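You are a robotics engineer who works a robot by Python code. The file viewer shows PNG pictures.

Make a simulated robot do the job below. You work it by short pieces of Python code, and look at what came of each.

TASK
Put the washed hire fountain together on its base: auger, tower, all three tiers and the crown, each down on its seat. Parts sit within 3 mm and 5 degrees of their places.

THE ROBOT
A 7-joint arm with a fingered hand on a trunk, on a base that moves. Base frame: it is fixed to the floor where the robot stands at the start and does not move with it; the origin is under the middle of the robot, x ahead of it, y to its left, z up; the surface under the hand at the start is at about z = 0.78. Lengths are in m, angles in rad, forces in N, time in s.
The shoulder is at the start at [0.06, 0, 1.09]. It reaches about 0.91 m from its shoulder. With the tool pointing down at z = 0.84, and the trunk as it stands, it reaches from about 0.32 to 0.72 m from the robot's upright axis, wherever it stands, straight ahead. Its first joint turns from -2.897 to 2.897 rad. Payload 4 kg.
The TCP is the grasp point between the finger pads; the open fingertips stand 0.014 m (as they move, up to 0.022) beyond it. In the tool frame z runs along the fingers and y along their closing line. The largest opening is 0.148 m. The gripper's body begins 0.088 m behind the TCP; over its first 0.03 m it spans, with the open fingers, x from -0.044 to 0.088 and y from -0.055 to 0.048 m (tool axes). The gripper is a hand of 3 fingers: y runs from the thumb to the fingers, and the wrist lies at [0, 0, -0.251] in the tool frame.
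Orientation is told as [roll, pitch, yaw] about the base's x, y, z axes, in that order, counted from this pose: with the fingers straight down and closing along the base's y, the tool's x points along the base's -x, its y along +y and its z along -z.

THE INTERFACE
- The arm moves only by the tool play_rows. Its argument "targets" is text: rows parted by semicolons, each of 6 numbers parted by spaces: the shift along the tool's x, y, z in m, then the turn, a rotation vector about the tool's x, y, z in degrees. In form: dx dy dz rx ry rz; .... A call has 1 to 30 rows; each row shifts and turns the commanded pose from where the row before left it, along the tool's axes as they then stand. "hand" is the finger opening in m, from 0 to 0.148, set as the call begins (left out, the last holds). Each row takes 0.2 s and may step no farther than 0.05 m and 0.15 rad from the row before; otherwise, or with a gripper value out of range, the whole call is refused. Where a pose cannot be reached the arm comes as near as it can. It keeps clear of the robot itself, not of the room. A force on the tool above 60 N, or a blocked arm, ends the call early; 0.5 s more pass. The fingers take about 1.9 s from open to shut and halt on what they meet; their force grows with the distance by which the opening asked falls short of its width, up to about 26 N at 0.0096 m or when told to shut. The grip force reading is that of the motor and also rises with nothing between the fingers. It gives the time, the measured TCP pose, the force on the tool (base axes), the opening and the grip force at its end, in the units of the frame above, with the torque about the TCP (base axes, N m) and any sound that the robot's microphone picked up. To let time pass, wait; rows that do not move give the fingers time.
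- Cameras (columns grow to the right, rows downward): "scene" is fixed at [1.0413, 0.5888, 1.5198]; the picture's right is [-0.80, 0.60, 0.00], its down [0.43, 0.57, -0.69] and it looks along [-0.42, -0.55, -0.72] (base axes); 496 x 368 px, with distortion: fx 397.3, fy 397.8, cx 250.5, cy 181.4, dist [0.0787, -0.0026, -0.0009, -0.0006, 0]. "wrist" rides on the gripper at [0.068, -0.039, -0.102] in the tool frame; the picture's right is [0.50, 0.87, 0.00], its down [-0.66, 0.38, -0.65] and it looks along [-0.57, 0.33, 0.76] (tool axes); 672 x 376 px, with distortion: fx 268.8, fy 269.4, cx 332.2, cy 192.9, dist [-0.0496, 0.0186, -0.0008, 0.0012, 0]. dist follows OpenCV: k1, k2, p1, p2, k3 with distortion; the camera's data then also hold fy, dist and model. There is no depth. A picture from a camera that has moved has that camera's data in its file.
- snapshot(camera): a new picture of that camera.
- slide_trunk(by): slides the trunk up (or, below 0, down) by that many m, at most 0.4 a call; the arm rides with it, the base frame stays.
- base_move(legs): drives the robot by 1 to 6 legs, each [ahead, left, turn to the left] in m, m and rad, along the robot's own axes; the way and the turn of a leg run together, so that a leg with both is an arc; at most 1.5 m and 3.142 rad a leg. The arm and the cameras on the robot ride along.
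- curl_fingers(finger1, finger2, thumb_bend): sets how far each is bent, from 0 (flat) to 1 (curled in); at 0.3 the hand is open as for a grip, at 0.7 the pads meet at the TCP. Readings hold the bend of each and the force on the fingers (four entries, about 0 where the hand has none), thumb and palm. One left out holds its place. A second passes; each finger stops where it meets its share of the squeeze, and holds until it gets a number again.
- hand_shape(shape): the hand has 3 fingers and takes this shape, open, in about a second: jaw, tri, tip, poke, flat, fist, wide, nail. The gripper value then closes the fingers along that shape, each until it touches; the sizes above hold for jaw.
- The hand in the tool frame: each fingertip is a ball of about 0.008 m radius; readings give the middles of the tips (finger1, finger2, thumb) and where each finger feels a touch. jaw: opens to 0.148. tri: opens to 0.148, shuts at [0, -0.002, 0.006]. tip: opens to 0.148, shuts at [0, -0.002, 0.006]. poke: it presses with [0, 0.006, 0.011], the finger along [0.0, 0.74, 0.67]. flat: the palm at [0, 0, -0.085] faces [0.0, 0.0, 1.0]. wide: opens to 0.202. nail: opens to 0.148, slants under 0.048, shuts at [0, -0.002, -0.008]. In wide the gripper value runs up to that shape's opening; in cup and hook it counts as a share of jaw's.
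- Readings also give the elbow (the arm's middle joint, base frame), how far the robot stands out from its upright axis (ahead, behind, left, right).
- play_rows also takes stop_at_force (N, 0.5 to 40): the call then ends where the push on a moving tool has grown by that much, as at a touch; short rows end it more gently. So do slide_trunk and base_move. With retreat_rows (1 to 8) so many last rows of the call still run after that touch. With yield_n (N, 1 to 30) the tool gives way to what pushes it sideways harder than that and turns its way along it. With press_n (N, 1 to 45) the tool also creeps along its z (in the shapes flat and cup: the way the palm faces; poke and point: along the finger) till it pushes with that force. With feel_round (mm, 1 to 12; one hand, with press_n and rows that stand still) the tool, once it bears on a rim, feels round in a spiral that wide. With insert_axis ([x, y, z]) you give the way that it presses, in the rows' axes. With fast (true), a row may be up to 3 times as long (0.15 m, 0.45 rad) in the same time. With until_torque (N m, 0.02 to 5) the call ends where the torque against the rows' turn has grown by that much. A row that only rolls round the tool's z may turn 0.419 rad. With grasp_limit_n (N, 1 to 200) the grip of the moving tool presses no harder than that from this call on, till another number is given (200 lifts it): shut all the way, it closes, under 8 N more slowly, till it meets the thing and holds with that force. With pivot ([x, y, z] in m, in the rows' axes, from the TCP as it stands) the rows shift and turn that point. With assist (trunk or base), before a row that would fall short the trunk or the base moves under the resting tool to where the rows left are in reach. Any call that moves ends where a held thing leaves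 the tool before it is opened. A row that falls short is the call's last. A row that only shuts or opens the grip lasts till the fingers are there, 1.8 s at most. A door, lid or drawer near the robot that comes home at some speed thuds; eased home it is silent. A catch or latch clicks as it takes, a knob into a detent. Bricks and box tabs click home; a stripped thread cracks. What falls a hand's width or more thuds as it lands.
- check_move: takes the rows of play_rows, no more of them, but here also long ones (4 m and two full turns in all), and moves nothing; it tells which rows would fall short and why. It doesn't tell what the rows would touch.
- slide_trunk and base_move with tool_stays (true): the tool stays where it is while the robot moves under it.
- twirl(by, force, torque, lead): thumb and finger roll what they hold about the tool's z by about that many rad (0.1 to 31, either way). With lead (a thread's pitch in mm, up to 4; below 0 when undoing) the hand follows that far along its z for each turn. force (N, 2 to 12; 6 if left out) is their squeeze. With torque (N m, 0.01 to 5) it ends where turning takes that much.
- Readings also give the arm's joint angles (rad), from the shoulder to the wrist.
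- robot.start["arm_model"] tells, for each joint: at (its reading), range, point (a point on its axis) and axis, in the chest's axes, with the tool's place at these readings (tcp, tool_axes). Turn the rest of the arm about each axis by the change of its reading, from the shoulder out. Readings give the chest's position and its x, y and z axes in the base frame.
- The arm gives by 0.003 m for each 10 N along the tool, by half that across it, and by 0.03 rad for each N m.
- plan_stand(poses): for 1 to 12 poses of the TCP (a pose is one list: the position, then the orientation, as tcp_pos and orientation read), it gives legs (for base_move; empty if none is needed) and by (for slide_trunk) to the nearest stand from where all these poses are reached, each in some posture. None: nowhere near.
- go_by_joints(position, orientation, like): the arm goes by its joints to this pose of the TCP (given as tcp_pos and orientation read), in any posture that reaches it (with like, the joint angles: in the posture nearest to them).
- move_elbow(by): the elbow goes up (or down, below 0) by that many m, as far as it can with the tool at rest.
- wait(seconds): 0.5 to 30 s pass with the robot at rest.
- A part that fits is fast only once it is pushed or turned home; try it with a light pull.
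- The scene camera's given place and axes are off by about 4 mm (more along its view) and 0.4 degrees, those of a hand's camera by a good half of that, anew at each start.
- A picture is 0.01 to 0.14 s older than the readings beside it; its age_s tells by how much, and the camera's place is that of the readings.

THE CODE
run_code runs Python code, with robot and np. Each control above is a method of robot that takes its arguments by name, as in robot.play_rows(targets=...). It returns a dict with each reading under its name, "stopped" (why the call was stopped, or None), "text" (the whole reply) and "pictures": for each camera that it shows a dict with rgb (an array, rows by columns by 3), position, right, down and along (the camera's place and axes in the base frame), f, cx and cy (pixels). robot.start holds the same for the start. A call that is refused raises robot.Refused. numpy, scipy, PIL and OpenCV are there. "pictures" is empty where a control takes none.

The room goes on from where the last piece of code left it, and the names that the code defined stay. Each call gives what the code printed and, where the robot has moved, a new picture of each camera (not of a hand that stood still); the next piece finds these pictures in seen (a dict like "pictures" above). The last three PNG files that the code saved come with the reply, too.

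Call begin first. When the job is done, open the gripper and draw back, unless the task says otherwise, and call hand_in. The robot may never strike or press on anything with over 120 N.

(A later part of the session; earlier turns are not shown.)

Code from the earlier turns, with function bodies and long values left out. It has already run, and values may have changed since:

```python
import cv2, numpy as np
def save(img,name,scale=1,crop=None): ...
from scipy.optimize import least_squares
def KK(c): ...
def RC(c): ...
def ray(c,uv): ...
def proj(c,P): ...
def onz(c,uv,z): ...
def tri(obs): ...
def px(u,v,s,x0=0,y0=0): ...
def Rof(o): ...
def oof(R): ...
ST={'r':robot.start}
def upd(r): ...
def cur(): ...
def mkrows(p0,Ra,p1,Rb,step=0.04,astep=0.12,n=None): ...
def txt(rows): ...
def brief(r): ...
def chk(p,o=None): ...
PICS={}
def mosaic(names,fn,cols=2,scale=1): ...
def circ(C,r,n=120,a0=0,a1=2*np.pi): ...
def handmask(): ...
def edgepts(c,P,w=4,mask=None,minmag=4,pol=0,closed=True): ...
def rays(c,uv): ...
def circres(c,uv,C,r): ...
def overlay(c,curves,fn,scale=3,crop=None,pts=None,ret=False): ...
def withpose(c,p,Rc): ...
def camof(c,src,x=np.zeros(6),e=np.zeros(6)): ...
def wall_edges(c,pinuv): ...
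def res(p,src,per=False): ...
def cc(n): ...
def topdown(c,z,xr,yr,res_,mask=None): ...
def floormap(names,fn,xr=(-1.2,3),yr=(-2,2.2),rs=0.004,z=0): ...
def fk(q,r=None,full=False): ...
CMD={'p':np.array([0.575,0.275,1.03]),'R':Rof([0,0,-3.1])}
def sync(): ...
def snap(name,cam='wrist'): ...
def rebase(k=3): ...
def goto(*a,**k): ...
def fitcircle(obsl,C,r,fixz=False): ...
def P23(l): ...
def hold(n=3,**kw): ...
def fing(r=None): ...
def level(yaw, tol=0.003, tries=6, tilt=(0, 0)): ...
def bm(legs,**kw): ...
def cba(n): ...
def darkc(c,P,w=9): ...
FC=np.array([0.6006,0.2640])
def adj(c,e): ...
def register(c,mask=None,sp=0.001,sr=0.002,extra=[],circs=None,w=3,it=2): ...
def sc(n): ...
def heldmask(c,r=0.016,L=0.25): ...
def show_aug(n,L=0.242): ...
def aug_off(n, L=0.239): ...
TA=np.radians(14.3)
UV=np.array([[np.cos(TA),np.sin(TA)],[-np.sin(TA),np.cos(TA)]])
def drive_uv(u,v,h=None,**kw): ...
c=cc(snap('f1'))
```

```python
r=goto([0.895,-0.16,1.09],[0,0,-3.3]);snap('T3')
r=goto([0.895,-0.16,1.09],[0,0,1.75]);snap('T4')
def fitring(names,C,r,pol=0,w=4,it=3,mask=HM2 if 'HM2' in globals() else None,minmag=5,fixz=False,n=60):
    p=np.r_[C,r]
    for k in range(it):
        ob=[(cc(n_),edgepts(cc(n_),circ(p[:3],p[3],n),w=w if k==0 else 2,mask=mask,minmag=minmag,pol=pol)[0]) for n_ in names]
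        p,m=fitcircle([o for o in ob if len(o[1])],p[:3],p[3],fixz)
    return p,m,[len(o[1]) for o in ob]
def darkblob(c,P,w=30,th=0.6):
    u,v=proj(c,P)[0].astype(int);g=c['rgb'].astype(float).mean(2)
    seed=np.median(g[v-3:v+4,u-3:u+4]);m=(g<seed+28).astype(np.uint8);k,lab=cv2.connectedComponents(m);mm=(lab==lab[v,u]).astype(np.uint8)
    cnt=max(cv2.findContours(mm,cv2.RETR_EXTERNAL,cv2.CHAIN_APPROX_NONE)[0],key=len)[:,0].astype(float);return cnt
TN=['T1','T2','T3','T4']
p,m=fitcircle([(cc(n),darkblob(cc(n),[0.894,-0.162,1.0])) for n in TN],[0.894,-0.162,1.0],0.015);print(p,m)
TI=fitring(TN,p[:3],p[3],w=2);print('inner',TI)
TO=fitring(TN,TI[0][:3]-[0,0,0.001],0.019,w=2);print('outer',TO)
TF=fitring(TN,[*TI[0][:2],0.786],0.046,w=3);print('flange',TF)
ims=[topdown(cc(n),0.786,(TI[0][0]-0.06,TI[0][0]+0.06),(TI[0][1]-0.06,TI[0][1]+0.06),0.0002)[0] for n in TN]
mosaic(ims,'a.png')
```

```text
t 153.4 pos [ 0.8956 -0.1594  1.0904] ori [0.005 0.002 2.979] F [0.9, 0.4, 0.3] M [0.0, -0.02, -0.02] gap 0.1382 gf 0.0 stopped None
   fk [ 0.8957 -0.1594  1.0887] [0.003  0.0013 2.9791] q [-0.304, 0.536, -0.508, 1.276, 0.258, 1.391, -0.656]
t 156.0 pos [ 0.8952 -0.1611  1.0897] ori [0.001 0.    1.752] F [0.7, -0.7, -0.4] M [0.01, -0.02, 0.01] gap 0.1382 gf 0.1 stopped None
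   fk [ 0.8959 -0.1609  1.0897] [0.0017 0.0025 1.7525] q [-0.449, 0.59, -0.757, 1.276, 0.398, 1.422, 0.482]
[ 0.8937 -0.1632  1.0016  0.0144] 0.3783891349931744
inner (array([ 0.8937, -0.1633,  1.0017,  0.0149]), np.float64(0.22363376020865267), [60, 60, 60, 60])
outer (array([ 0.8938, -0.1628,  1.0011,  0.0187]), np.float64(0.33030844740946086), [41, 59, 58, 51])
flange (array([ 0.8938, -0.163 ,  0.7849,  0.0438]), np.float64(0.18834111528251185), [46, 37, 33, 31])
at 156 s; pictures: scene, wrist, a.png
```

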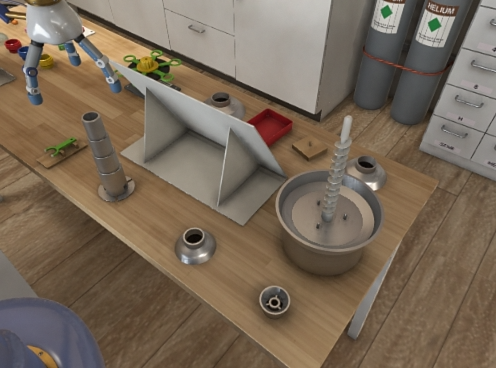

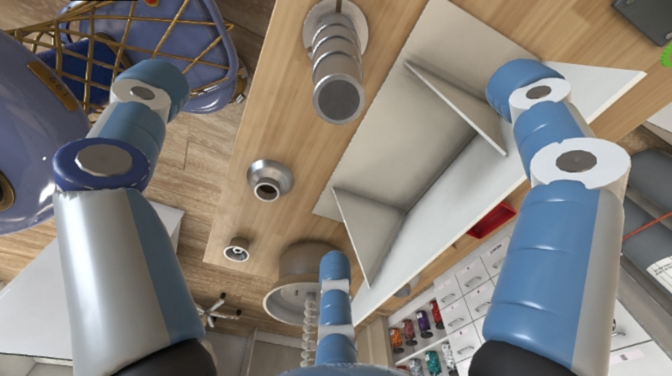

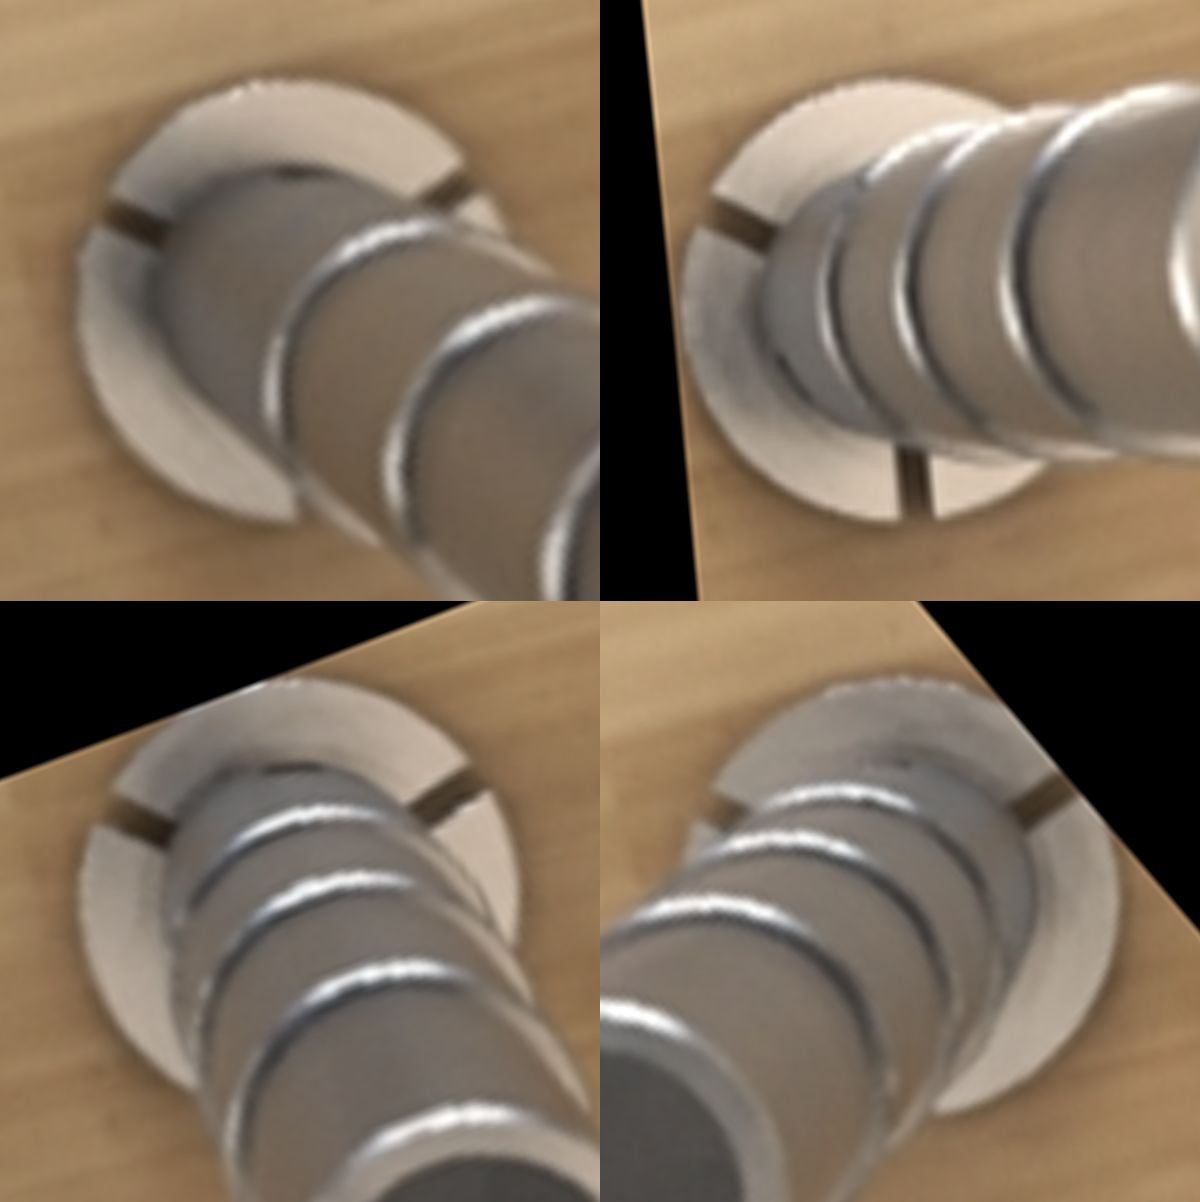

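```python
TW=np.array([0.8938,-0.1631])
r=goto([*TW,1.05],[0,0,2.707],hand=0.075);rebase(3)
r=goto([*TW,1.03],[0,0,2.707])
r=goto([*TW,0.983],None,step=0.01,stop_at_force=4);snap('T5')
c=cc('T5');R=Rof(c['ori'])
overlay(c,[circ([*TW,1.0017],0.0149,40),circ([*TW,0.7849],0.0438,60),[c['tcp']+R@[0,0,z] for z in np.arange(-0.02,0.2,0.02)]],'a.png',4,(200,0,470,260))
print(fitring(['T5'],[*TW,1.0017],0.0149,w=4,fixz=True))
```

```text
t 157.9 pos [ 0.8945 -0.1641  1.049 ] ori [-0.001 -0.001  2.712] F [-0.1, 0.9, 0.2] M [0.01, 0.01, 0.03] gap 0.0752 gf 0.2 stopped None
   fk [ 0.8933 -0.1627  1.0493] [-0.0024 -0.001   2.7115] q [-0.344, 0.581, -0.559, 1.349, 0.305, 1.299, -0.422]
rebase [ 0.0005 -0.0005 -0.0003] [-0.0014  0.0001  0.0009]
t 158.6 pos [ 0.8921 -0.1626  1.03  ] ori [ 0.    -0.001  2.71 ] F [0.7, 0.5, -0.3] M [-0.01, -0.02, 0.02] gap 0.0753 gf 0.1 stopped None
   fk [ 0.8919 -0.1623  1.0303] [-0.0011 -0.0016  2.7082] q [-0.34, 0.595, -0.55, 1.386, 0.312, 1.248, -0.428]
t 160.9 pos [ 0.893  -0.1639  0.9829] ori [ 0.    -0.001  2.71 ] F [-0.9, 0.1, 1.0] M [0.01, -0.05, 0.01] gap 0.0753 gf 0.0 stopped None
   fk [ 0.8929 -0.1633  0.9838] [ 0.0009 -0.0007  2.7079] q [-0.333, 0.637, -0.524, 1.464, 0.335, 1.129, -0.445]
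(array([ 0.8953, -0.1604,  1.0017,  0.0163]), np.float64(0.27514922986896345), [11])
at 161 s; pictures: scene, wrist, a.png
```

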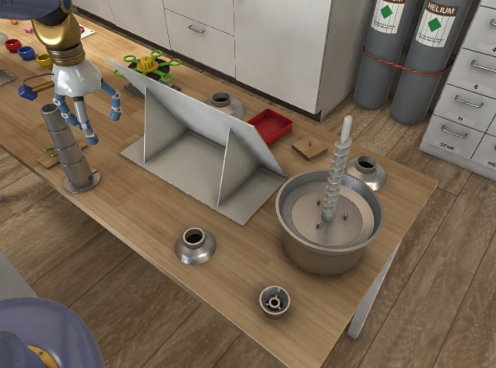

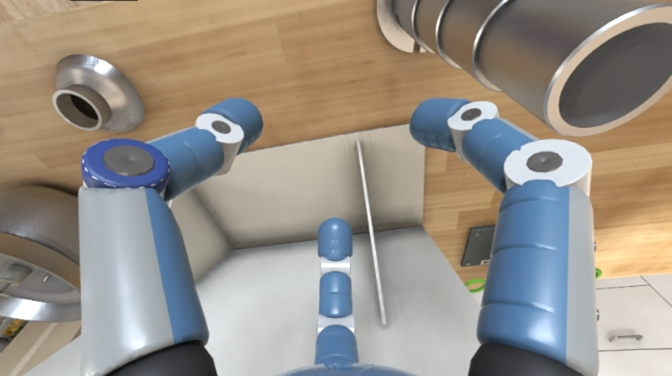

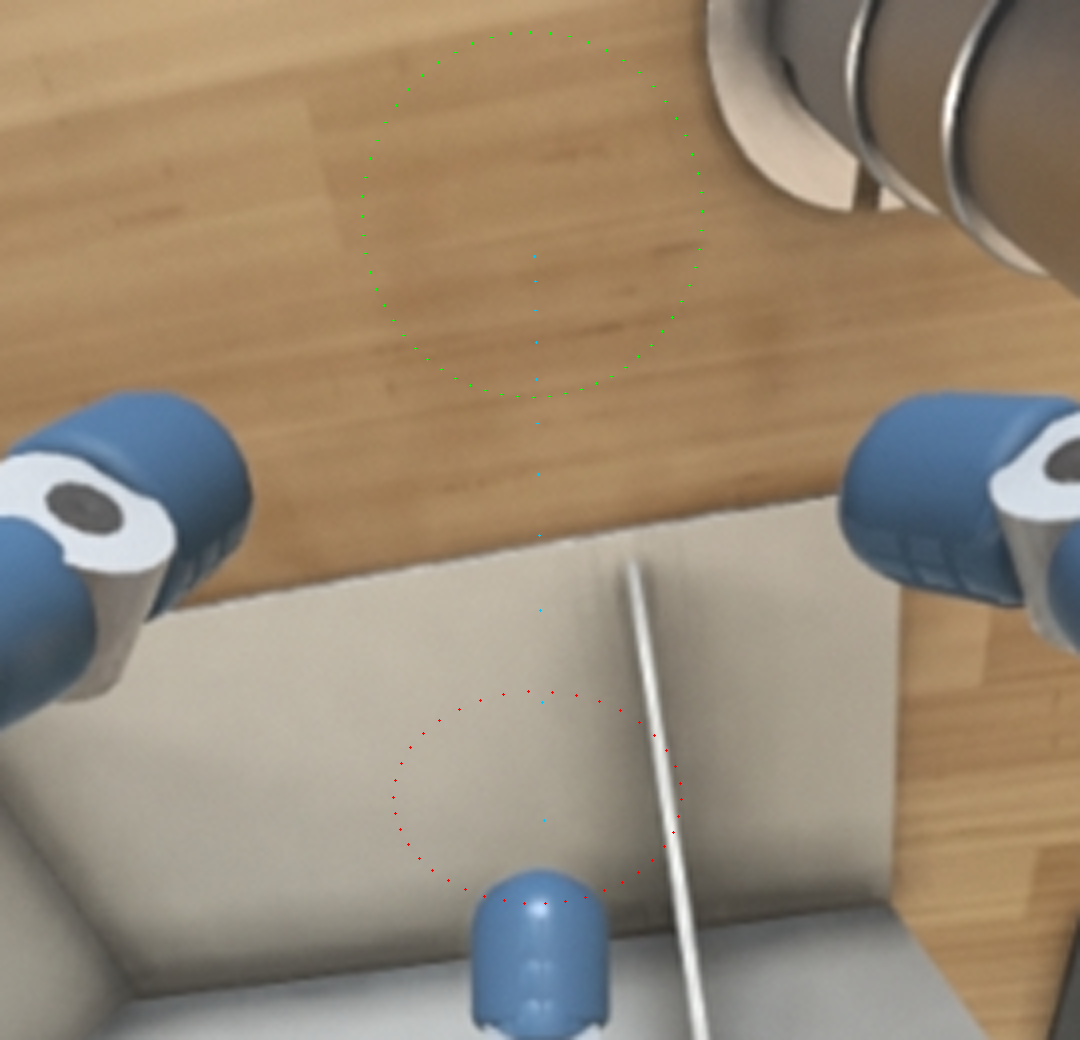

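```python
snap('T5s','scene')
print('scene foot',onz(sc('T5s'),[81,180],0.785),'top',onz(sc('T5s'),[49,109],1.0017),'wrist top',onz(cc('T5'),[615,72],1.0017))
r=goto([*TW,1.09],None,step=0.015,stop_at_force=4);upd(robot.wait(seconds=1.0));snap('T6');snap('T6s','scene')
mosaic([cv2.resize(PICS[n]['rgb'][90:220,20:160],None,fx=5,fy=5,interpolation=cv2.INTER_CUBIC) for n in ('p9s','T6s')],'a.png')
```

```text
scene foot [ 0.9533 -0.2359  0.785 ] top [ 0.9532 -0.2339  1.0017] wrist top [ 0.9534 -0.2412  1.0017]
t 165.6 pos [ 0.8937 -0.1616  1.0908] ori [ 0.    -0.003  2.71 ] F [0.4, 0.0, 0.1] M [-0.04, 0.0, -0.02] gap 0.0753 gf 0.1 stopped None
   fk [ 0.8933 -0.1631  1.0909] [ 0.0001 -0.0006  2.7078] q [-0.337, 0.559, -0.569, 1.251, 0.293, 1.412, -0.403]
at 167 s; pictures: scene, wrist, a.png
```

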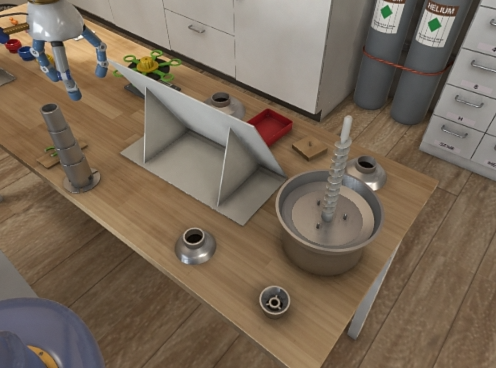

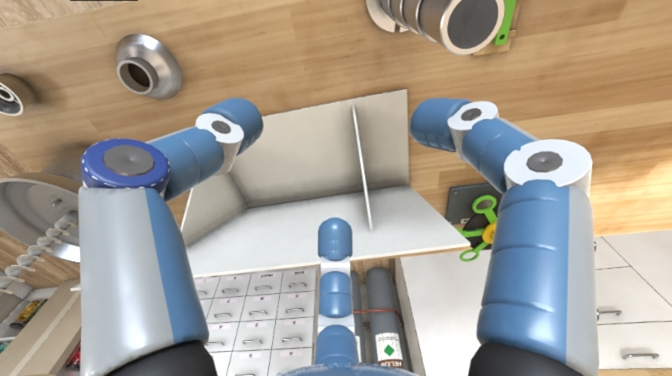

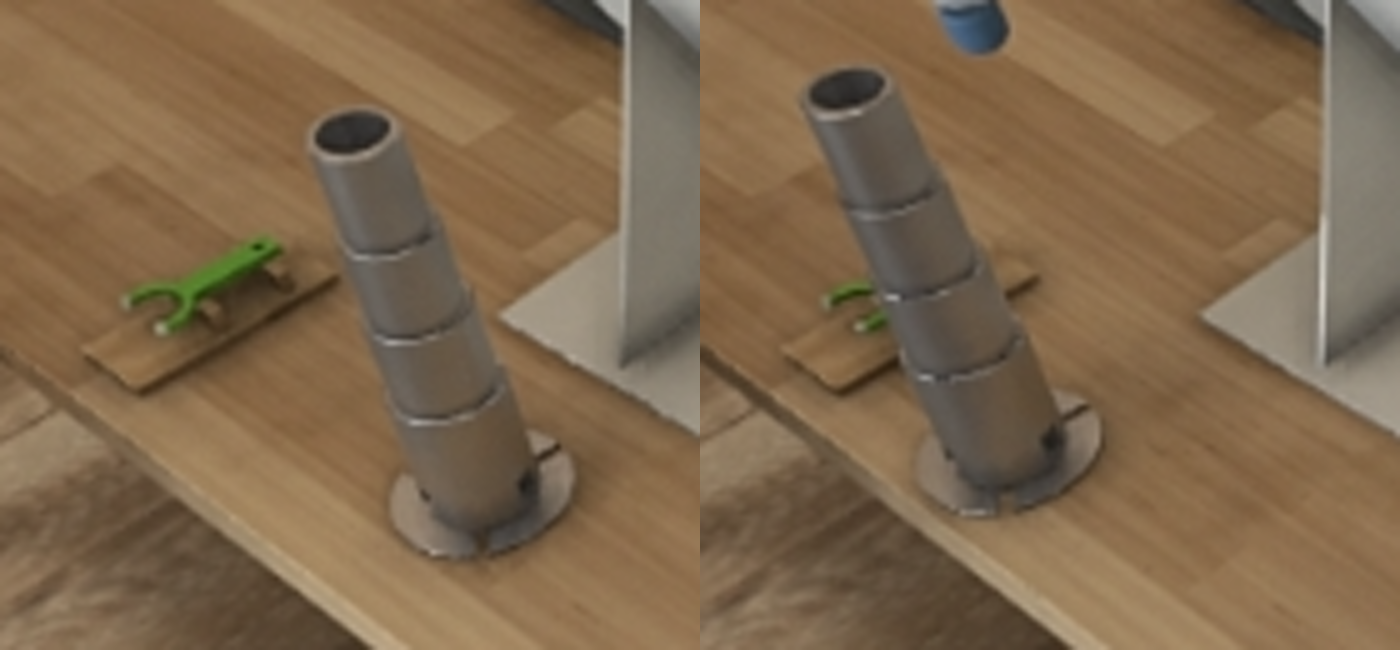

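```python
TW=np.array([0.9534,-0.2412])
r=goto([*TW,1.09],[0,0,-2.6]);snap('T7')
r=goto([*TW,1.09],[0,0,1.9]);snap('T8')
r=goto([*TW,1.07],[0,0,2.707]);snap('T9')
TN=['T7','T8','T9']
p,m=fitcircle([(cc(n),darkblob(cc(n),[*TW,1.0])) for n in TN],[*TW,1.0],0.015);print(p,m)
TI=fitring(TN,p[:3],p[3],w=2);print('inner',TI)
TF=fitring(TN,[*TI[0][:2],0.785],0.044,w=3);print('flange',TF)
ims=[topdown(cc(n),0.785,(TI[0][0]-0.06,TI[0][0]+0.06),(TI[0][1]-0.06,TI[0][1]+0.06),0.0002)[0] for n in TN]
mosaic(ims,'a.png',3)
```

```text
t 168.8 pos [ 0.9528 -0.2413  1.0915] ori [-0.003  0.007 -2.6  ] F [0.7, 0.4, -0.4] M [0.0, 0.01, -0.01] gap 0.0753 gf 0.0 stopped None
   fk [ 0.9527 -0.2408  1.0909] [-0.0032  0.007  -2.5991] q [-0.321, 0.658, -0.316, 1.026, 0.192, 1.491, -1.121]
t 172.3 pos [ 0.9541 -0.241   1.0896] ori [-0.002 -0.005  1.894] F [0.2, -0.2, -0.1] M [-0.01, -0.01, -0.01] gap 0.0753 gf 0.0 stopped None
   fk [ 0.9524 -0.2404  1.0913] [-0.002  -0.0019  1.8934] q [-0.506, 0.717, -0.696, 1.04, 0.435, 1.52, 0.538]
t 174.0 pos [ 0.9525 -0.2401  1.0721] ori [-0.001  0.004  2.709] F [0.7, -0.9, -0.1] M [0.0, 0.03, -0.01] gap 0.0753 gf 0.1 stopped None
   fk [ 0.952  -0.2398  1.0715] [-0.0019  0.0036  2.7079] q [-0.429, 0.681, -0.511, 1.101, 0.319, 1.435, -0.223]
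[ 0.9504 -0.2415  1.0011  0.0144] 0.2586600252549613
inner (array([ 0.9505, -0.2415,  1.0014,  0.0149]), np.float64(0.16743914478323096), [60, 60, 60])
flange (array([ 0.9508, -0.2415,  0.7858,  0.0437]), np.float64(0.11747263702950775), [36, 34, 37])
at 174 s; pictures: scene, wrist, a.png
```

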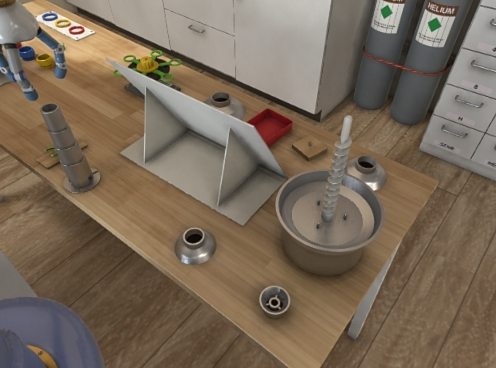

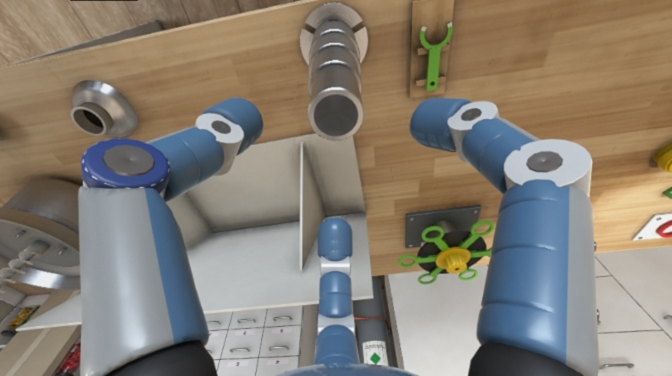

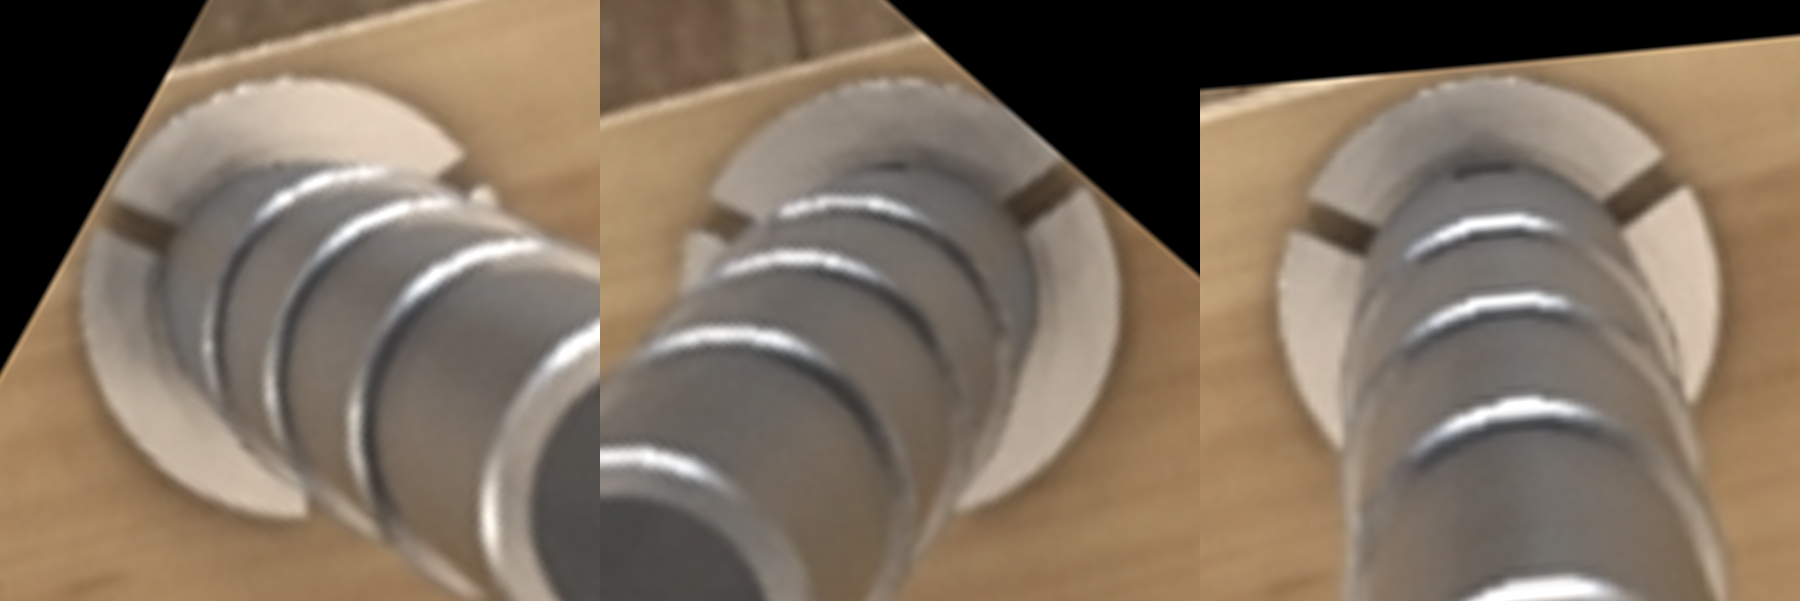

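```python
TW=np.array([0.9506,-0.2415])
ok=True
for z in (1.035,1.01,0.983):
    r=goto([*TW,z],[0,0,2.735],step=0.01,stop_at_force=4);snap('T10')
    p,m,k=fitring(['T10'],[*TW,1.0015],0.0149,w=4,fixz=True);print(p,m,k)
    if k[0]<45 or np.linalg.norm(p[:2]-TW)>0.003 or r['stopped']: ok=False;break
c=cc('T10');R=Rof(c['ori']);print(ok,R.T@(p[:3]-c['tcp']))
overlay(c,[circ([*TW,1.0017],0.0149,40),circ([*TW,0.7849],0.0438,60),[c['tcp']+R@[0,0,z] for z in np.arange(-0.02,0.2,0.02)]],'a.png',4,(200,0,470,260))
```

```text
t 175.9 pos [ 0.9499 -0.2402  1.0352] ori [-0.003  0.006  2.732] F [-0.4, -0.1, 0.6] M [0.01, 0.0, -0.01] gap 0.0753 gf 0.1 stopped None
   fk [ 0.9491 -0.2401  1.0365] [-0.0017  0.0043  2.7349] q [-0.426, 0.7, -0.494, 1.176, 0.323, 1.342, -0.264]
[ 0.9504 -0.2418  1.0015  0.015 ] 0.02951601399337226 [60]
t 177.2 pos [ 0.9495 -0.2406  1.0101] ori [-0.003  0.006  2.732] F [0.5, -0.2, -0.1] M [-0.04, -0.01, 0.01] gap 0.0753 gf 0.1 stopped None
   fk [ 0.9487 -0.2405  1.0103] [-0.0041  0.0037  2.7327] q [-0.443, 0.726, -0.515, 1.223, 0.351, 1.283, -0.283]
[ 0.9492 -0.2415  1.0012  0.0152] 0.04145808368146632 [60]
t 178.7 pos [ 0.9495 -0.2415  0.9846] ori [-0.003  0.006  2.732] F [0.3, -0.2, -0.3] M [-0.03, -0.04, 0.02] gap 0.0753 gf 0.1 stopped None
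   fk [ 0.9496 -0.2413  0.9843] [-0.0038  0.0047  2.7326] q [-0.442, 0.749, -0.501, 1.264, 0.36, 1.22, -0.29]
Traceback (most recent call last):
  File "code41", line 6, in <module>
    p,m,k=fitring(['T10'],[*TW,1.0015],0.0149,w=4,fixz=True);print(p,m,k)
          ~~~~~~~^^^^^^^^^^^^^^^^^^^^^^^^^^^^^^^^^^^^^^^^^^^
  File "code37", line 8, in fitring
    p,m=fitcircle([o for o in ob if len(o[1])],p[:3],p[3],fixz)
        ~~~~~~~~~^^^^^^^^^^^^^^^^^^^^^^^^^^^^^^^^^^^^^^^^^^^^^^
  File "code12", line 5, in fitcircle
    s=least_squares(f,[*C,r],x_scale=0.001,loss='soft_l1',f_scale=0.7);return s.x,np.median(abs(s.fun))
  File "code12", line 4, in f
    return np.concatenate([circres(c,np.array(uv,float),[p[0],p[1],C[2] if fixz else p[2]],p[3]) for c,uv in obsl])
           ~~~~~~~~~~~~~~^^^^^^^^^^^^^^^^^^^^^^^^^^^^^^^^^^^^^^^^^^^^^^^^^^^^^^^^^^^^^^^^^^^^^^^^^^^^^^^^^^^^^^^^^^
ValueError: need at least one array to concatenate
at 179 s; pictures: scene, wrist
```

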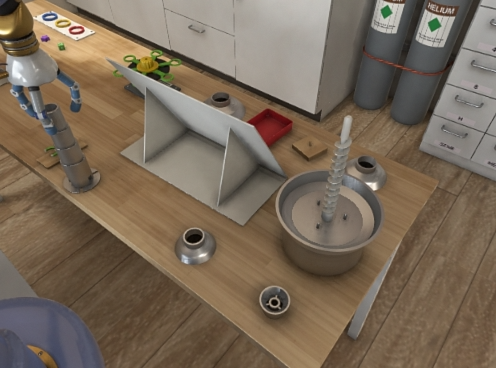

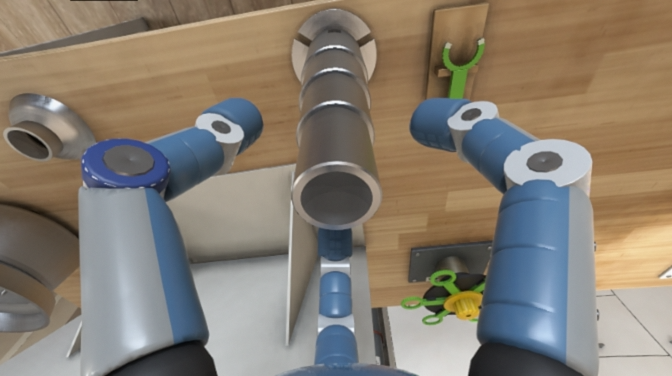

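```python
def fitcircle(obsl,C,r,fixz=False):
    def f(p):
        return np.concatenate([circres(c,np.array(uv,float),[p[0],p[1],C[2] if fixz else p[3]],p[2]) for c,uv in obsl])
    s=least_squares(f,[C[0],C[1],r]+([] if fixz else [C[2]]),x_scale=0.001,loss='soft_l1',f_scale=0.7);x=s.x
    return np.array([x[0],x[1],C[2] if fixz else x[3],x[2]]),np.median(abs(s.fun))
p,m,k=fitring(['T10'],[*TW,1.0015],0.0149,w=4,fixz=True);c=cc('T10');print(p,m,k,Rof(c['ori']).T@(p[:3]-c['tcp']))
r=goto(CMD['p']+[0.0005,0,0],None)
r=hold(1,hand=0.05);fing()
r=hold(8,hand=0.0,grasp_limit_n=6);fing();brief(r)
r=hold(5,hand=0.0,grasp_limit_n=24);fing();brief(r);print(r.get('touch'))
snap('T11');TOW_GRIP_Z=r['tcp_pos'][2]
```

```text
[ 0.9495 -0.242   1.0015  0.0152] 0.031556501704186946 [60] [ 0.0003  0.0004 -0.0169]
t 179.2 pos [ 0.9506 -0.2408  0.9828] ori [-0.003  0.006  2.732] F [0.1, 0.4, -0.7] M [0.0, 0.02, 0.03] gap 0.0753 gf 0.0 stopped None
   fk [ 0.9499 -0.2403  0.984 ] [-0.0025  0.0054  2.732 ] q [-0.443, 0.745, -0.501, 1.272, 0.36, 1.215, -0.291]
gap 0.0488 gf 0.1 bend [0.57, 0.56, 0.57] ff [0.0, 0.0, 0.1, 0.0, 0.1, 0.0] tips [[0.0277, 0.0154, 0.006], [-0.0289, 0.017, 0.0061], [-0.0002, -0.0328, 0.0062]]
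gap 0.0344 gf 6.2 bend [0.61, 0.61, 0.61] ff [4.8, 5.5, 0.0, 0.0, 4.9, 0.0] tips [[0.0227, 0.0134, 0.0061], [-0.0207, 0.012, 0.0061], [-0.0003, -0.0244, 0.0058]]
t 183.2 pos [ 0.9504 -0.2408  0.9827] ori [-0.003  0.006  2.732] F [-0.6, 1.0, 0.4] M [-0.01, -0.03, 0.0] gap 0.0344 gf 6.2 stopped None
gap 0.0339 gf 24.4 bend [0.61, 0.62, 0.61] ff [21.1, 20.7, 0.0, 0.0, 19.8, 0.0] tips [[0.0211, 0.0118, 0.0053], [-0.0206, 0.0107, 0.0053], [-0.0005, -0.0232, 0.0044]]
t 184.3 pos [ 0.9511 -0.2414  0.9818] ori [-0.003  0.006  2.732] F [1.1, -0.5, -0.5] M [0.01, 0.02, 0.02] gap 0.0339 gf 24.4 stopped None
[[0.0173, 0.0107, 0.0053], [-0.0168, 0.0097, 0.0049], [0.0002, -0.0187, 0.0041]]
at 184 s; pictures: scene, wrist
```

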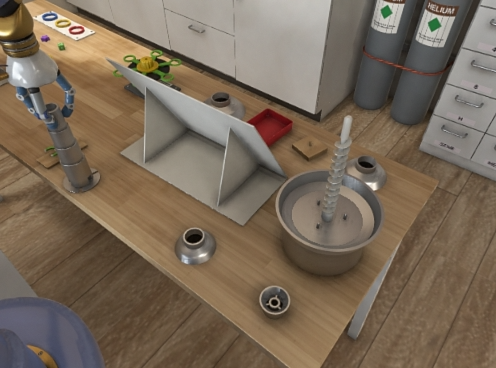

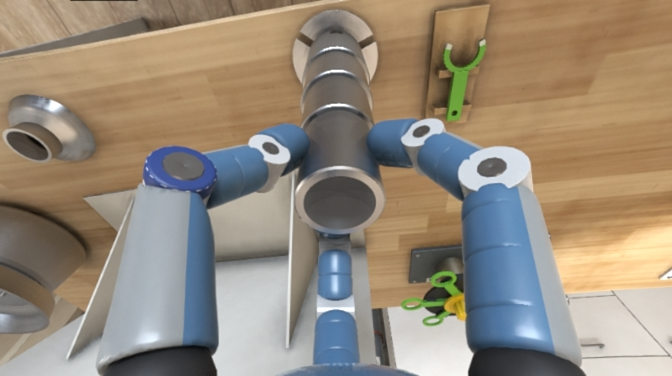

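```python
r=goto(CMD['p']+[0,0,0.03],None,step=0.006);r=upd(robot.wait(seconds=1.5));print(r['mean force']);fing();snap('T12')
mosaic([cv2.resize(PICS[n]['rgb'][0:250,250:430],None,fx=4,fy=4,interpolation=cv2.INTER_CUBIC) for n in ('T11','T12')],'a.png')
```

```text
t 185.8 pos [ 0.9493 -0.2408  1.013 ] ori [-0.003  0.006  2.732] F [0.6, 0.2, -3.5] M [-0.02, -0.03, 0.01] gap 0.0342 gf 24.1 stopped None
   fk [ 0.9495 -0.2402  1.0149] [-0.0036  0.0028  2.7336] q [-0.44, 0.717, -0.506, 1.22, 0.34, 1.29, -0.276]
[0.13, -0.11, -3.41]
gap 0.0342 gf 24.0 bend [0.61, 0.62, 0.61] ff [22.4, 22.1, 0.0, 0.0, 19.2, 0.0] tips [[0.0215, 0.0121, 0.0052], [-0.0203, 0.0121, 0.0051], [0.0, -0.0224, 0.0051]]
at 187 s; pictures: scene, wrist, a.png
```

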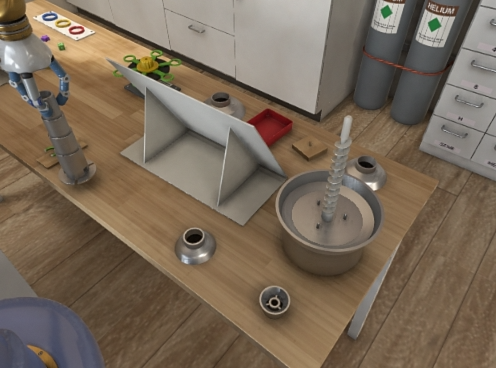

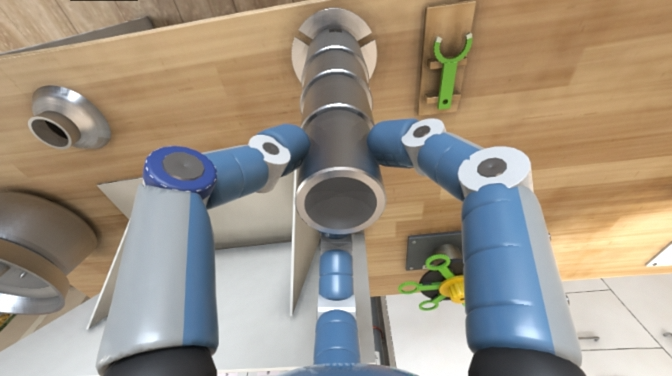

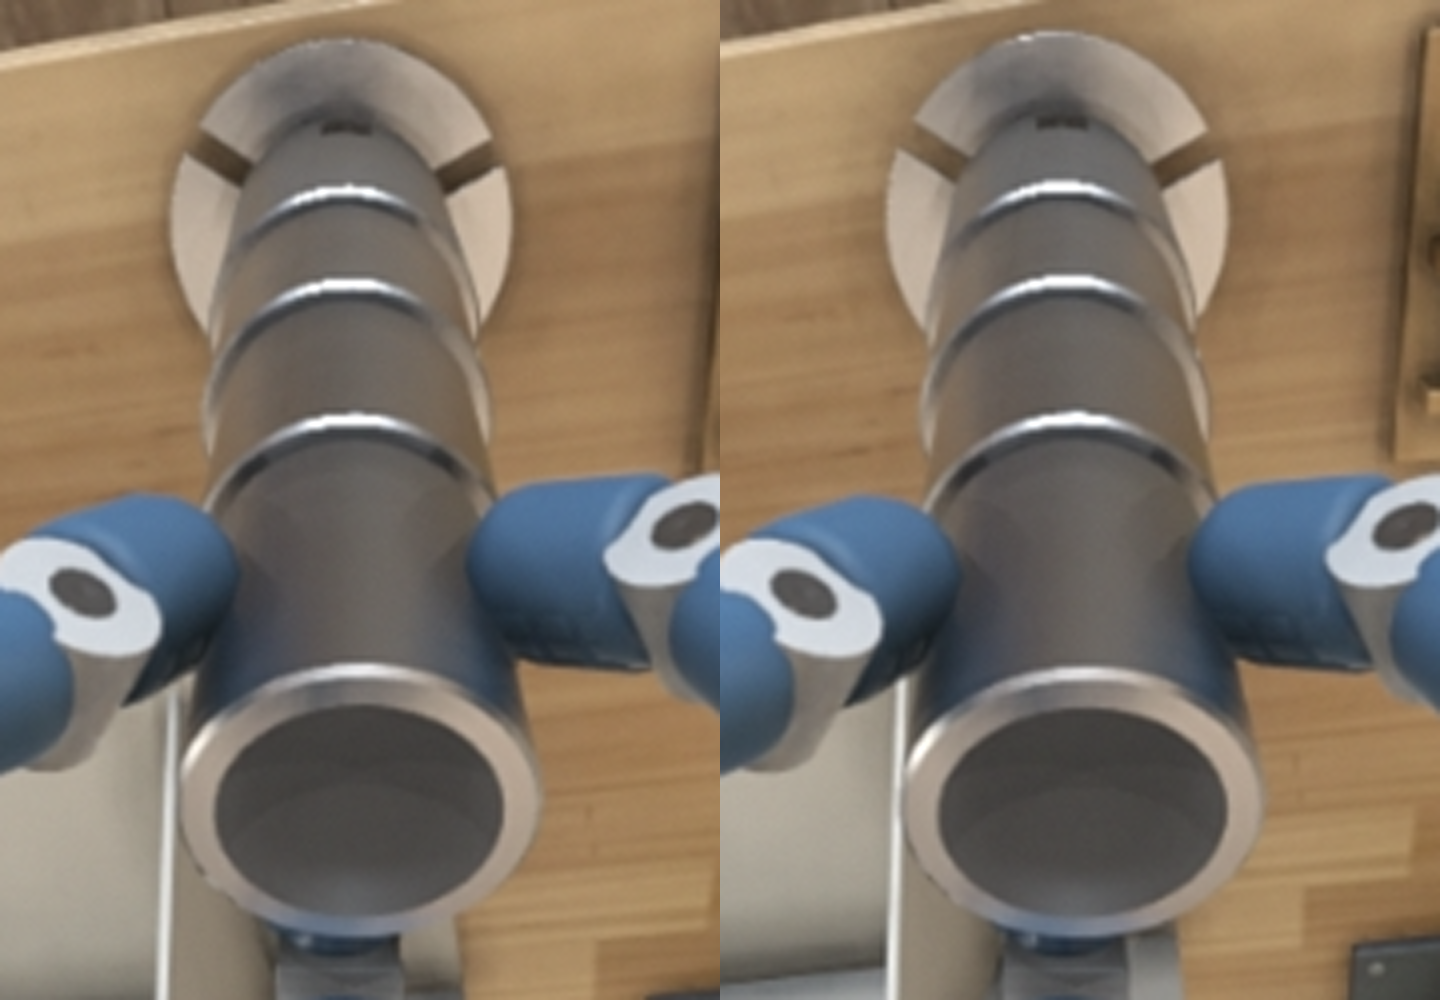

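```python
r=goto([0.96,-0.21,1.10],None,step=0.015)
r=goto([0.985,-0.06,1.25],None,step=0.015)
r=upd(robot.slide_trunk(by=0.06));sync();brief(r);print(r['trunk travel left (down, up)'],r['joint angles'])
chk([0.985,-0.06,1.35])
r=goto([0.985,-0.06,1.35],None,step=0.015);fing()
r=bm([[0,0,0.87]]);fing()
```

```text
t 189.1 pos [ 0.96   -0.2092  1.1002] ori [-0.003  0.006  2.732] F [0.0, -0.4, -3.2] M [0.0, 0.0, -0.01] gap 0.0341 gf 23.9 stopped None
   fk [ 0.9584 -0.2105  1.1016] [-0.002   0.0043  2.7333] q [-0.452, 0.567, -0.524, 1.196, 0.278, 1.449, -0.258]
t 192.6 pos [ 0.984  -0.061   1.2499] ori [-0.001  0.006  2.732] F [0.2, -0.2, -3.6] M [0.01, -0.01, -0.01] gap 0.0341 gf 23.9 stopped None
   fk [ 0.9846 -0.061   1.2503] [-0.0017  0.0034  2.7337] q [-0.55, 0.119, -0.614, 1.332, 0.072, 1.714, -0.272]
t 193.9 pos [ 0.9847 -0.0614  1.3113] ori [-0.003  0.006  2.732] F [0.1, 0.3, -3.2] M [0.02, -0.01, 0.02] gap 0.0339 gf 24.1 stopped None
[-0.585, 0.005] [-0.564, 0.119, -0.63, 1.335, 0.073, 1.716, -0.272]
every row is in reach
fingertips at the last pose, as now bent (base frame): [[0.999, -0.079, 1.344], [0.961, -0.064, 1.344], [0.993, -0.04, 1.344]]
t 194.8 pos [ 0.9831 -0.061   1.3494] ori [-0.001  0.006  2.732] F [0.6, -0.2, -2.9] M [-0.01, -0.02, 0.02] gap 0.0339 gf 24.0 stopped None
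   fk [ 0.984  -0.0603  1.3493] [-0.002   0.0037  2.7345] q [-0.525, 0.166, -0.635, 1.159, 0.105, 1.85, -0.297]
gap 0.0339 gf 24.0 bend [0.61, 0.62, 0.61] ff [22.7, 22.7, 0.1, 0.0, 18.1, 0.0] tips [[0.0206, 0.0122, 0.0048], [-0.0198, 0.0131, 0.0048], [0.0, -0.0224, 0.0051]]
t 197.5 pos [ 1.3519 -0.1304  1.3488] ori [-0.004  0.003 -2.683] F [0.0, 0.8, -3.0] M [-0.02, -0.02, 0.01] gap 0.0336 gf 24.5 stopped None
base [1.2386, 0.3035, -1.329] [0.495, 0.341, 0.325, 0.272] [1.2413, 0.3017, 1.1496]
gap 0.0336 gf 24.5 bend [0.61, 0.62, 0.61] ff [22.9, 22.2, 0.0, 0.0, 18.1, 0.1] tips [[0.0206, 0.0122, 0.0048], [-0.0198, 0.0131, 0.0048], [0.0, -0.0224, 0.0051]]
at 197 s; pictures: scene, wrist
```

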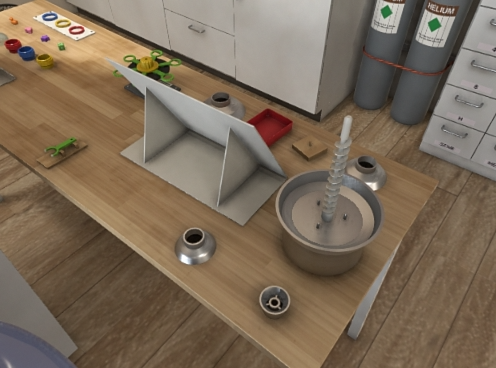

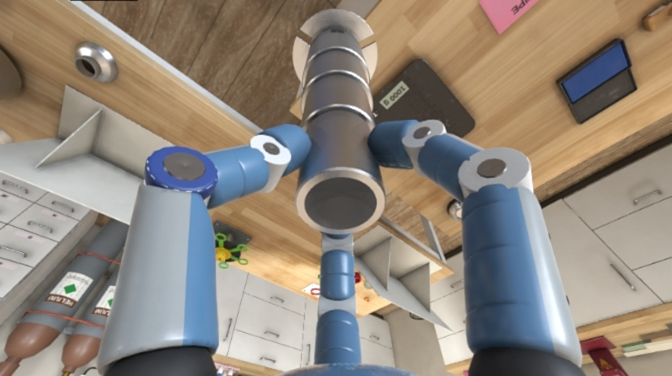

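```python
r=drive_uv(1.275,0.605);fing()
r=drive_uv(0.68,0.605);fing()
r=drive_uv(0.66,0.575);fing()
snap('U0')
```

```text
t 201.4 pos [1.198  0.4793 1.348 ] ori [-0.004  0.002 -2.675] F [0.3, -1.4, -3.7] M [0.03, -0.02, -0.01] gap 0.0337 gf 24.0 stopped None
base [1.0889, 0.9082, -1.321] [0.495, 0.333, 0.325, 0.275] [1.0872, 0.9083, 1.1504]
uv [1.2795 0.6111]
gap 0.0337 gf 24.0 bend [0.62, 0.62, 0.61] ff [21.9, 22.6, 0.1, 0.0, 18.5, 0.1] tips [[0.0206, 0.0122, 0.0048], [-0.0197, 0.0124, 0.0054], [0.0, -0.0224, 0.0051]]
t 205.1 pos [0.6229 0.3277 1.3495] ori [-0.003  0.005 -2.674] F [-0.7, 0.6, -4.1] M [0.0, 0.03, 0.01] gap 0.0336 gf 24.8 stopped None
base [0.5124, 0.7573, -1.325] [0.496, 0.333, 0.324, 0.272] [0.5104, 0.7562, 1.1497]
uv [0.6836 0.6073]
gap 0.0336 gf 24.8 bend [0.62, 0.62, 0.61] ff [21.9, 22.1, 0.1, 0.0, 18.9, 0.0] tips [[0.0211, 0.0121, 0.0054], [-0.0197, 0.0124, 0.0054], [0.0, -0.0224, 0.0051]]
t 206.5 pos [0.6079 0.2904 1.349 ] ori [-0.003  0.004 -2.674] F [0.1, 0.3, -3.3] M [-0.02, 0.02, 0.03] gap 0.0336 gf 24.1 stopped None
base [0.4942, 0.7201, -1.324] [0.495, 0.338, 0.325, 0.289] [0.4945, 0.7196, 1.1492]
uv [0.6568 0.5757]
gap 0.0336 gf 24.1 bend [0.62, 0.62, 0.61] ff [22.1, 21.9, 0.0, 0.1, 19.0, 0.0] tips [[0.0211, 0.0121, 0.0054], [-0.0197, 0.0124, 0.0054], [0.0005, -0.0224, 0.0045]]
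at 206 s; pictures: scene, wrist
```

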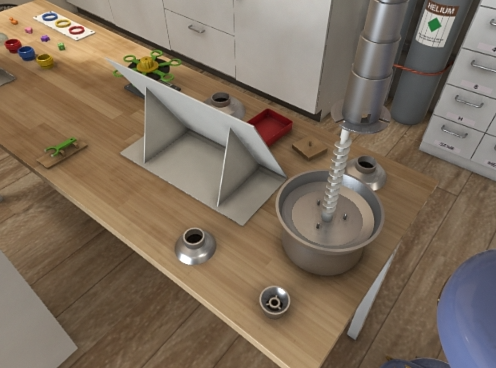

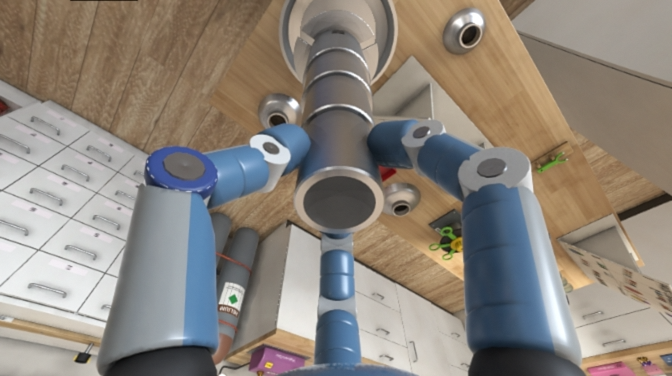

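```python
chk([*FC,1.345],[0,0,-2.36])
r=goto([*FC,1.345],[0,0,-2.36],step=0.01,astep=0.06);upd(robot.wait(seconds=1.5));snap('U1');snap('U1s','scene')
def towmask():
    m=np.zeros((376,672),np.uint8);cv2.fillPoly(m,[np.array([(316,28),(352,28),(372,62),(378,110),(388,165),(294,165),(298,100),(302,55)],np.int32)],1);return m>0
TM=towmask()
def tower_pose(c,g=None):
    R=Rof(c['ori']);top=c['tcp']+R@[0.001,0.001,-0.0185]
    p=top.copy()
    for w in(5,2):
        uv,_=edgepts(c,circ(p,0.0151,60),w=w,minmag=5,pol=0)
        p=least_squares(lambda q:circres(c,uv,q,0.0151),p,x_scale=0.001,loss='soft_l1',f_scale=0.3).x
    f=np.r_[c['tcp'][:2]+(R@[0,0,0.2])[:2],p[2]-0.2162] if g is None else np.r_[g[:2],p[2]-0.2162]
    for w in(4,2,1.5):
        uv,_=edgepts(c,circ(f,0.0438,120),w=w,mask=TM|(np.arange(376)[:,None]>95),minmag=3)
        s_=least_squares(lambda q:circres(c,uv,[*q,f[2]],0.0438),f[:2],x_scale=0.001,loss='soft_l1',f_scale=0.3);f[:2]=s_.x
    return p,f,np.median(abs(s_.fun)),len(uv)
for n in ('T10','T11','T12','U0','U1'):
    c=cc(n);p,f,m,k=tower_pose(c);R=Rof(c['ori']);print(n,p,f,round(m,2),k,'tool',R.T@(p-c['tcp']),R.T@(f-c['tcp']))
cv=[circ(f,0.0438,60),[[*FC,z] for z in np.arange(0.872,1.3,0.01)],circ([*FC,1.125],0.004,12)]
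overlay(c,cv,'a.png',7,(260,0,410,120));overlay(sc('U1s'),cv,'b.png',9,(310,60,410,170))
```

```text
every row is in reach
fingertips at the last pose, as now bent (base frame): [[0.625, 0.27, 1.34], [0.596, 0.242, 1.34], [0.585, 0.28, 1.34]]
t 208.0 pos [0.6009 0.2636 1.3441] ori [-0.002  0.002 -2.362] F [0.7, 0.4, -3.1] M [0.03, -0.03, -0.03] gap 0.0336 gf 23.6 stopped None
   fk [0.6003 0.2635 1.3445] [-0.0006  0.0022 -2.3617] q [-0.415, 0.248, -0.607, 1.073, 0.148, 1.862, -0.668]
T10 [ 0.9498 -0.2419  1.0018] [ 0.9508 -0.242   0.7856] 0.15 69 tool [ 0.0005  0.0003 -0.0172] [0.0002 0.0006 0.199 ]
T11 [ 0.9501 -0.2425  1.0014] [ 0.9513 -0.2424  0.7852] 0.17 73 tool [-0.0003  0.0013 -0.0196] [-0.0006  0.0015  0.1966]
T12 [ 0.949  -0.2427  1.0321] [ 0.9521 -0.2409  0.8159] 0.14 71 tool [ 0.0003  0.0019 -0.0193] [ 0.0011 -0.0004  0.1969]
U0 [0.6087 0.289  1.3684] [0.6093 0.2888 1.1522] 0.23 57 tool [ 0.0002  0.0016 -0.0194] [-0.0002  0.0026  0.1968]
U1 [0.6012 0.2625 1.3637] [0.6041 0.2628 1.1475] 0.1 55 tool [-0.0007  0.0012 -0.0194] [0.0016 0.0033 0.1968]
at 210 s; pictures: scene, wrist, a.png, b.png
```

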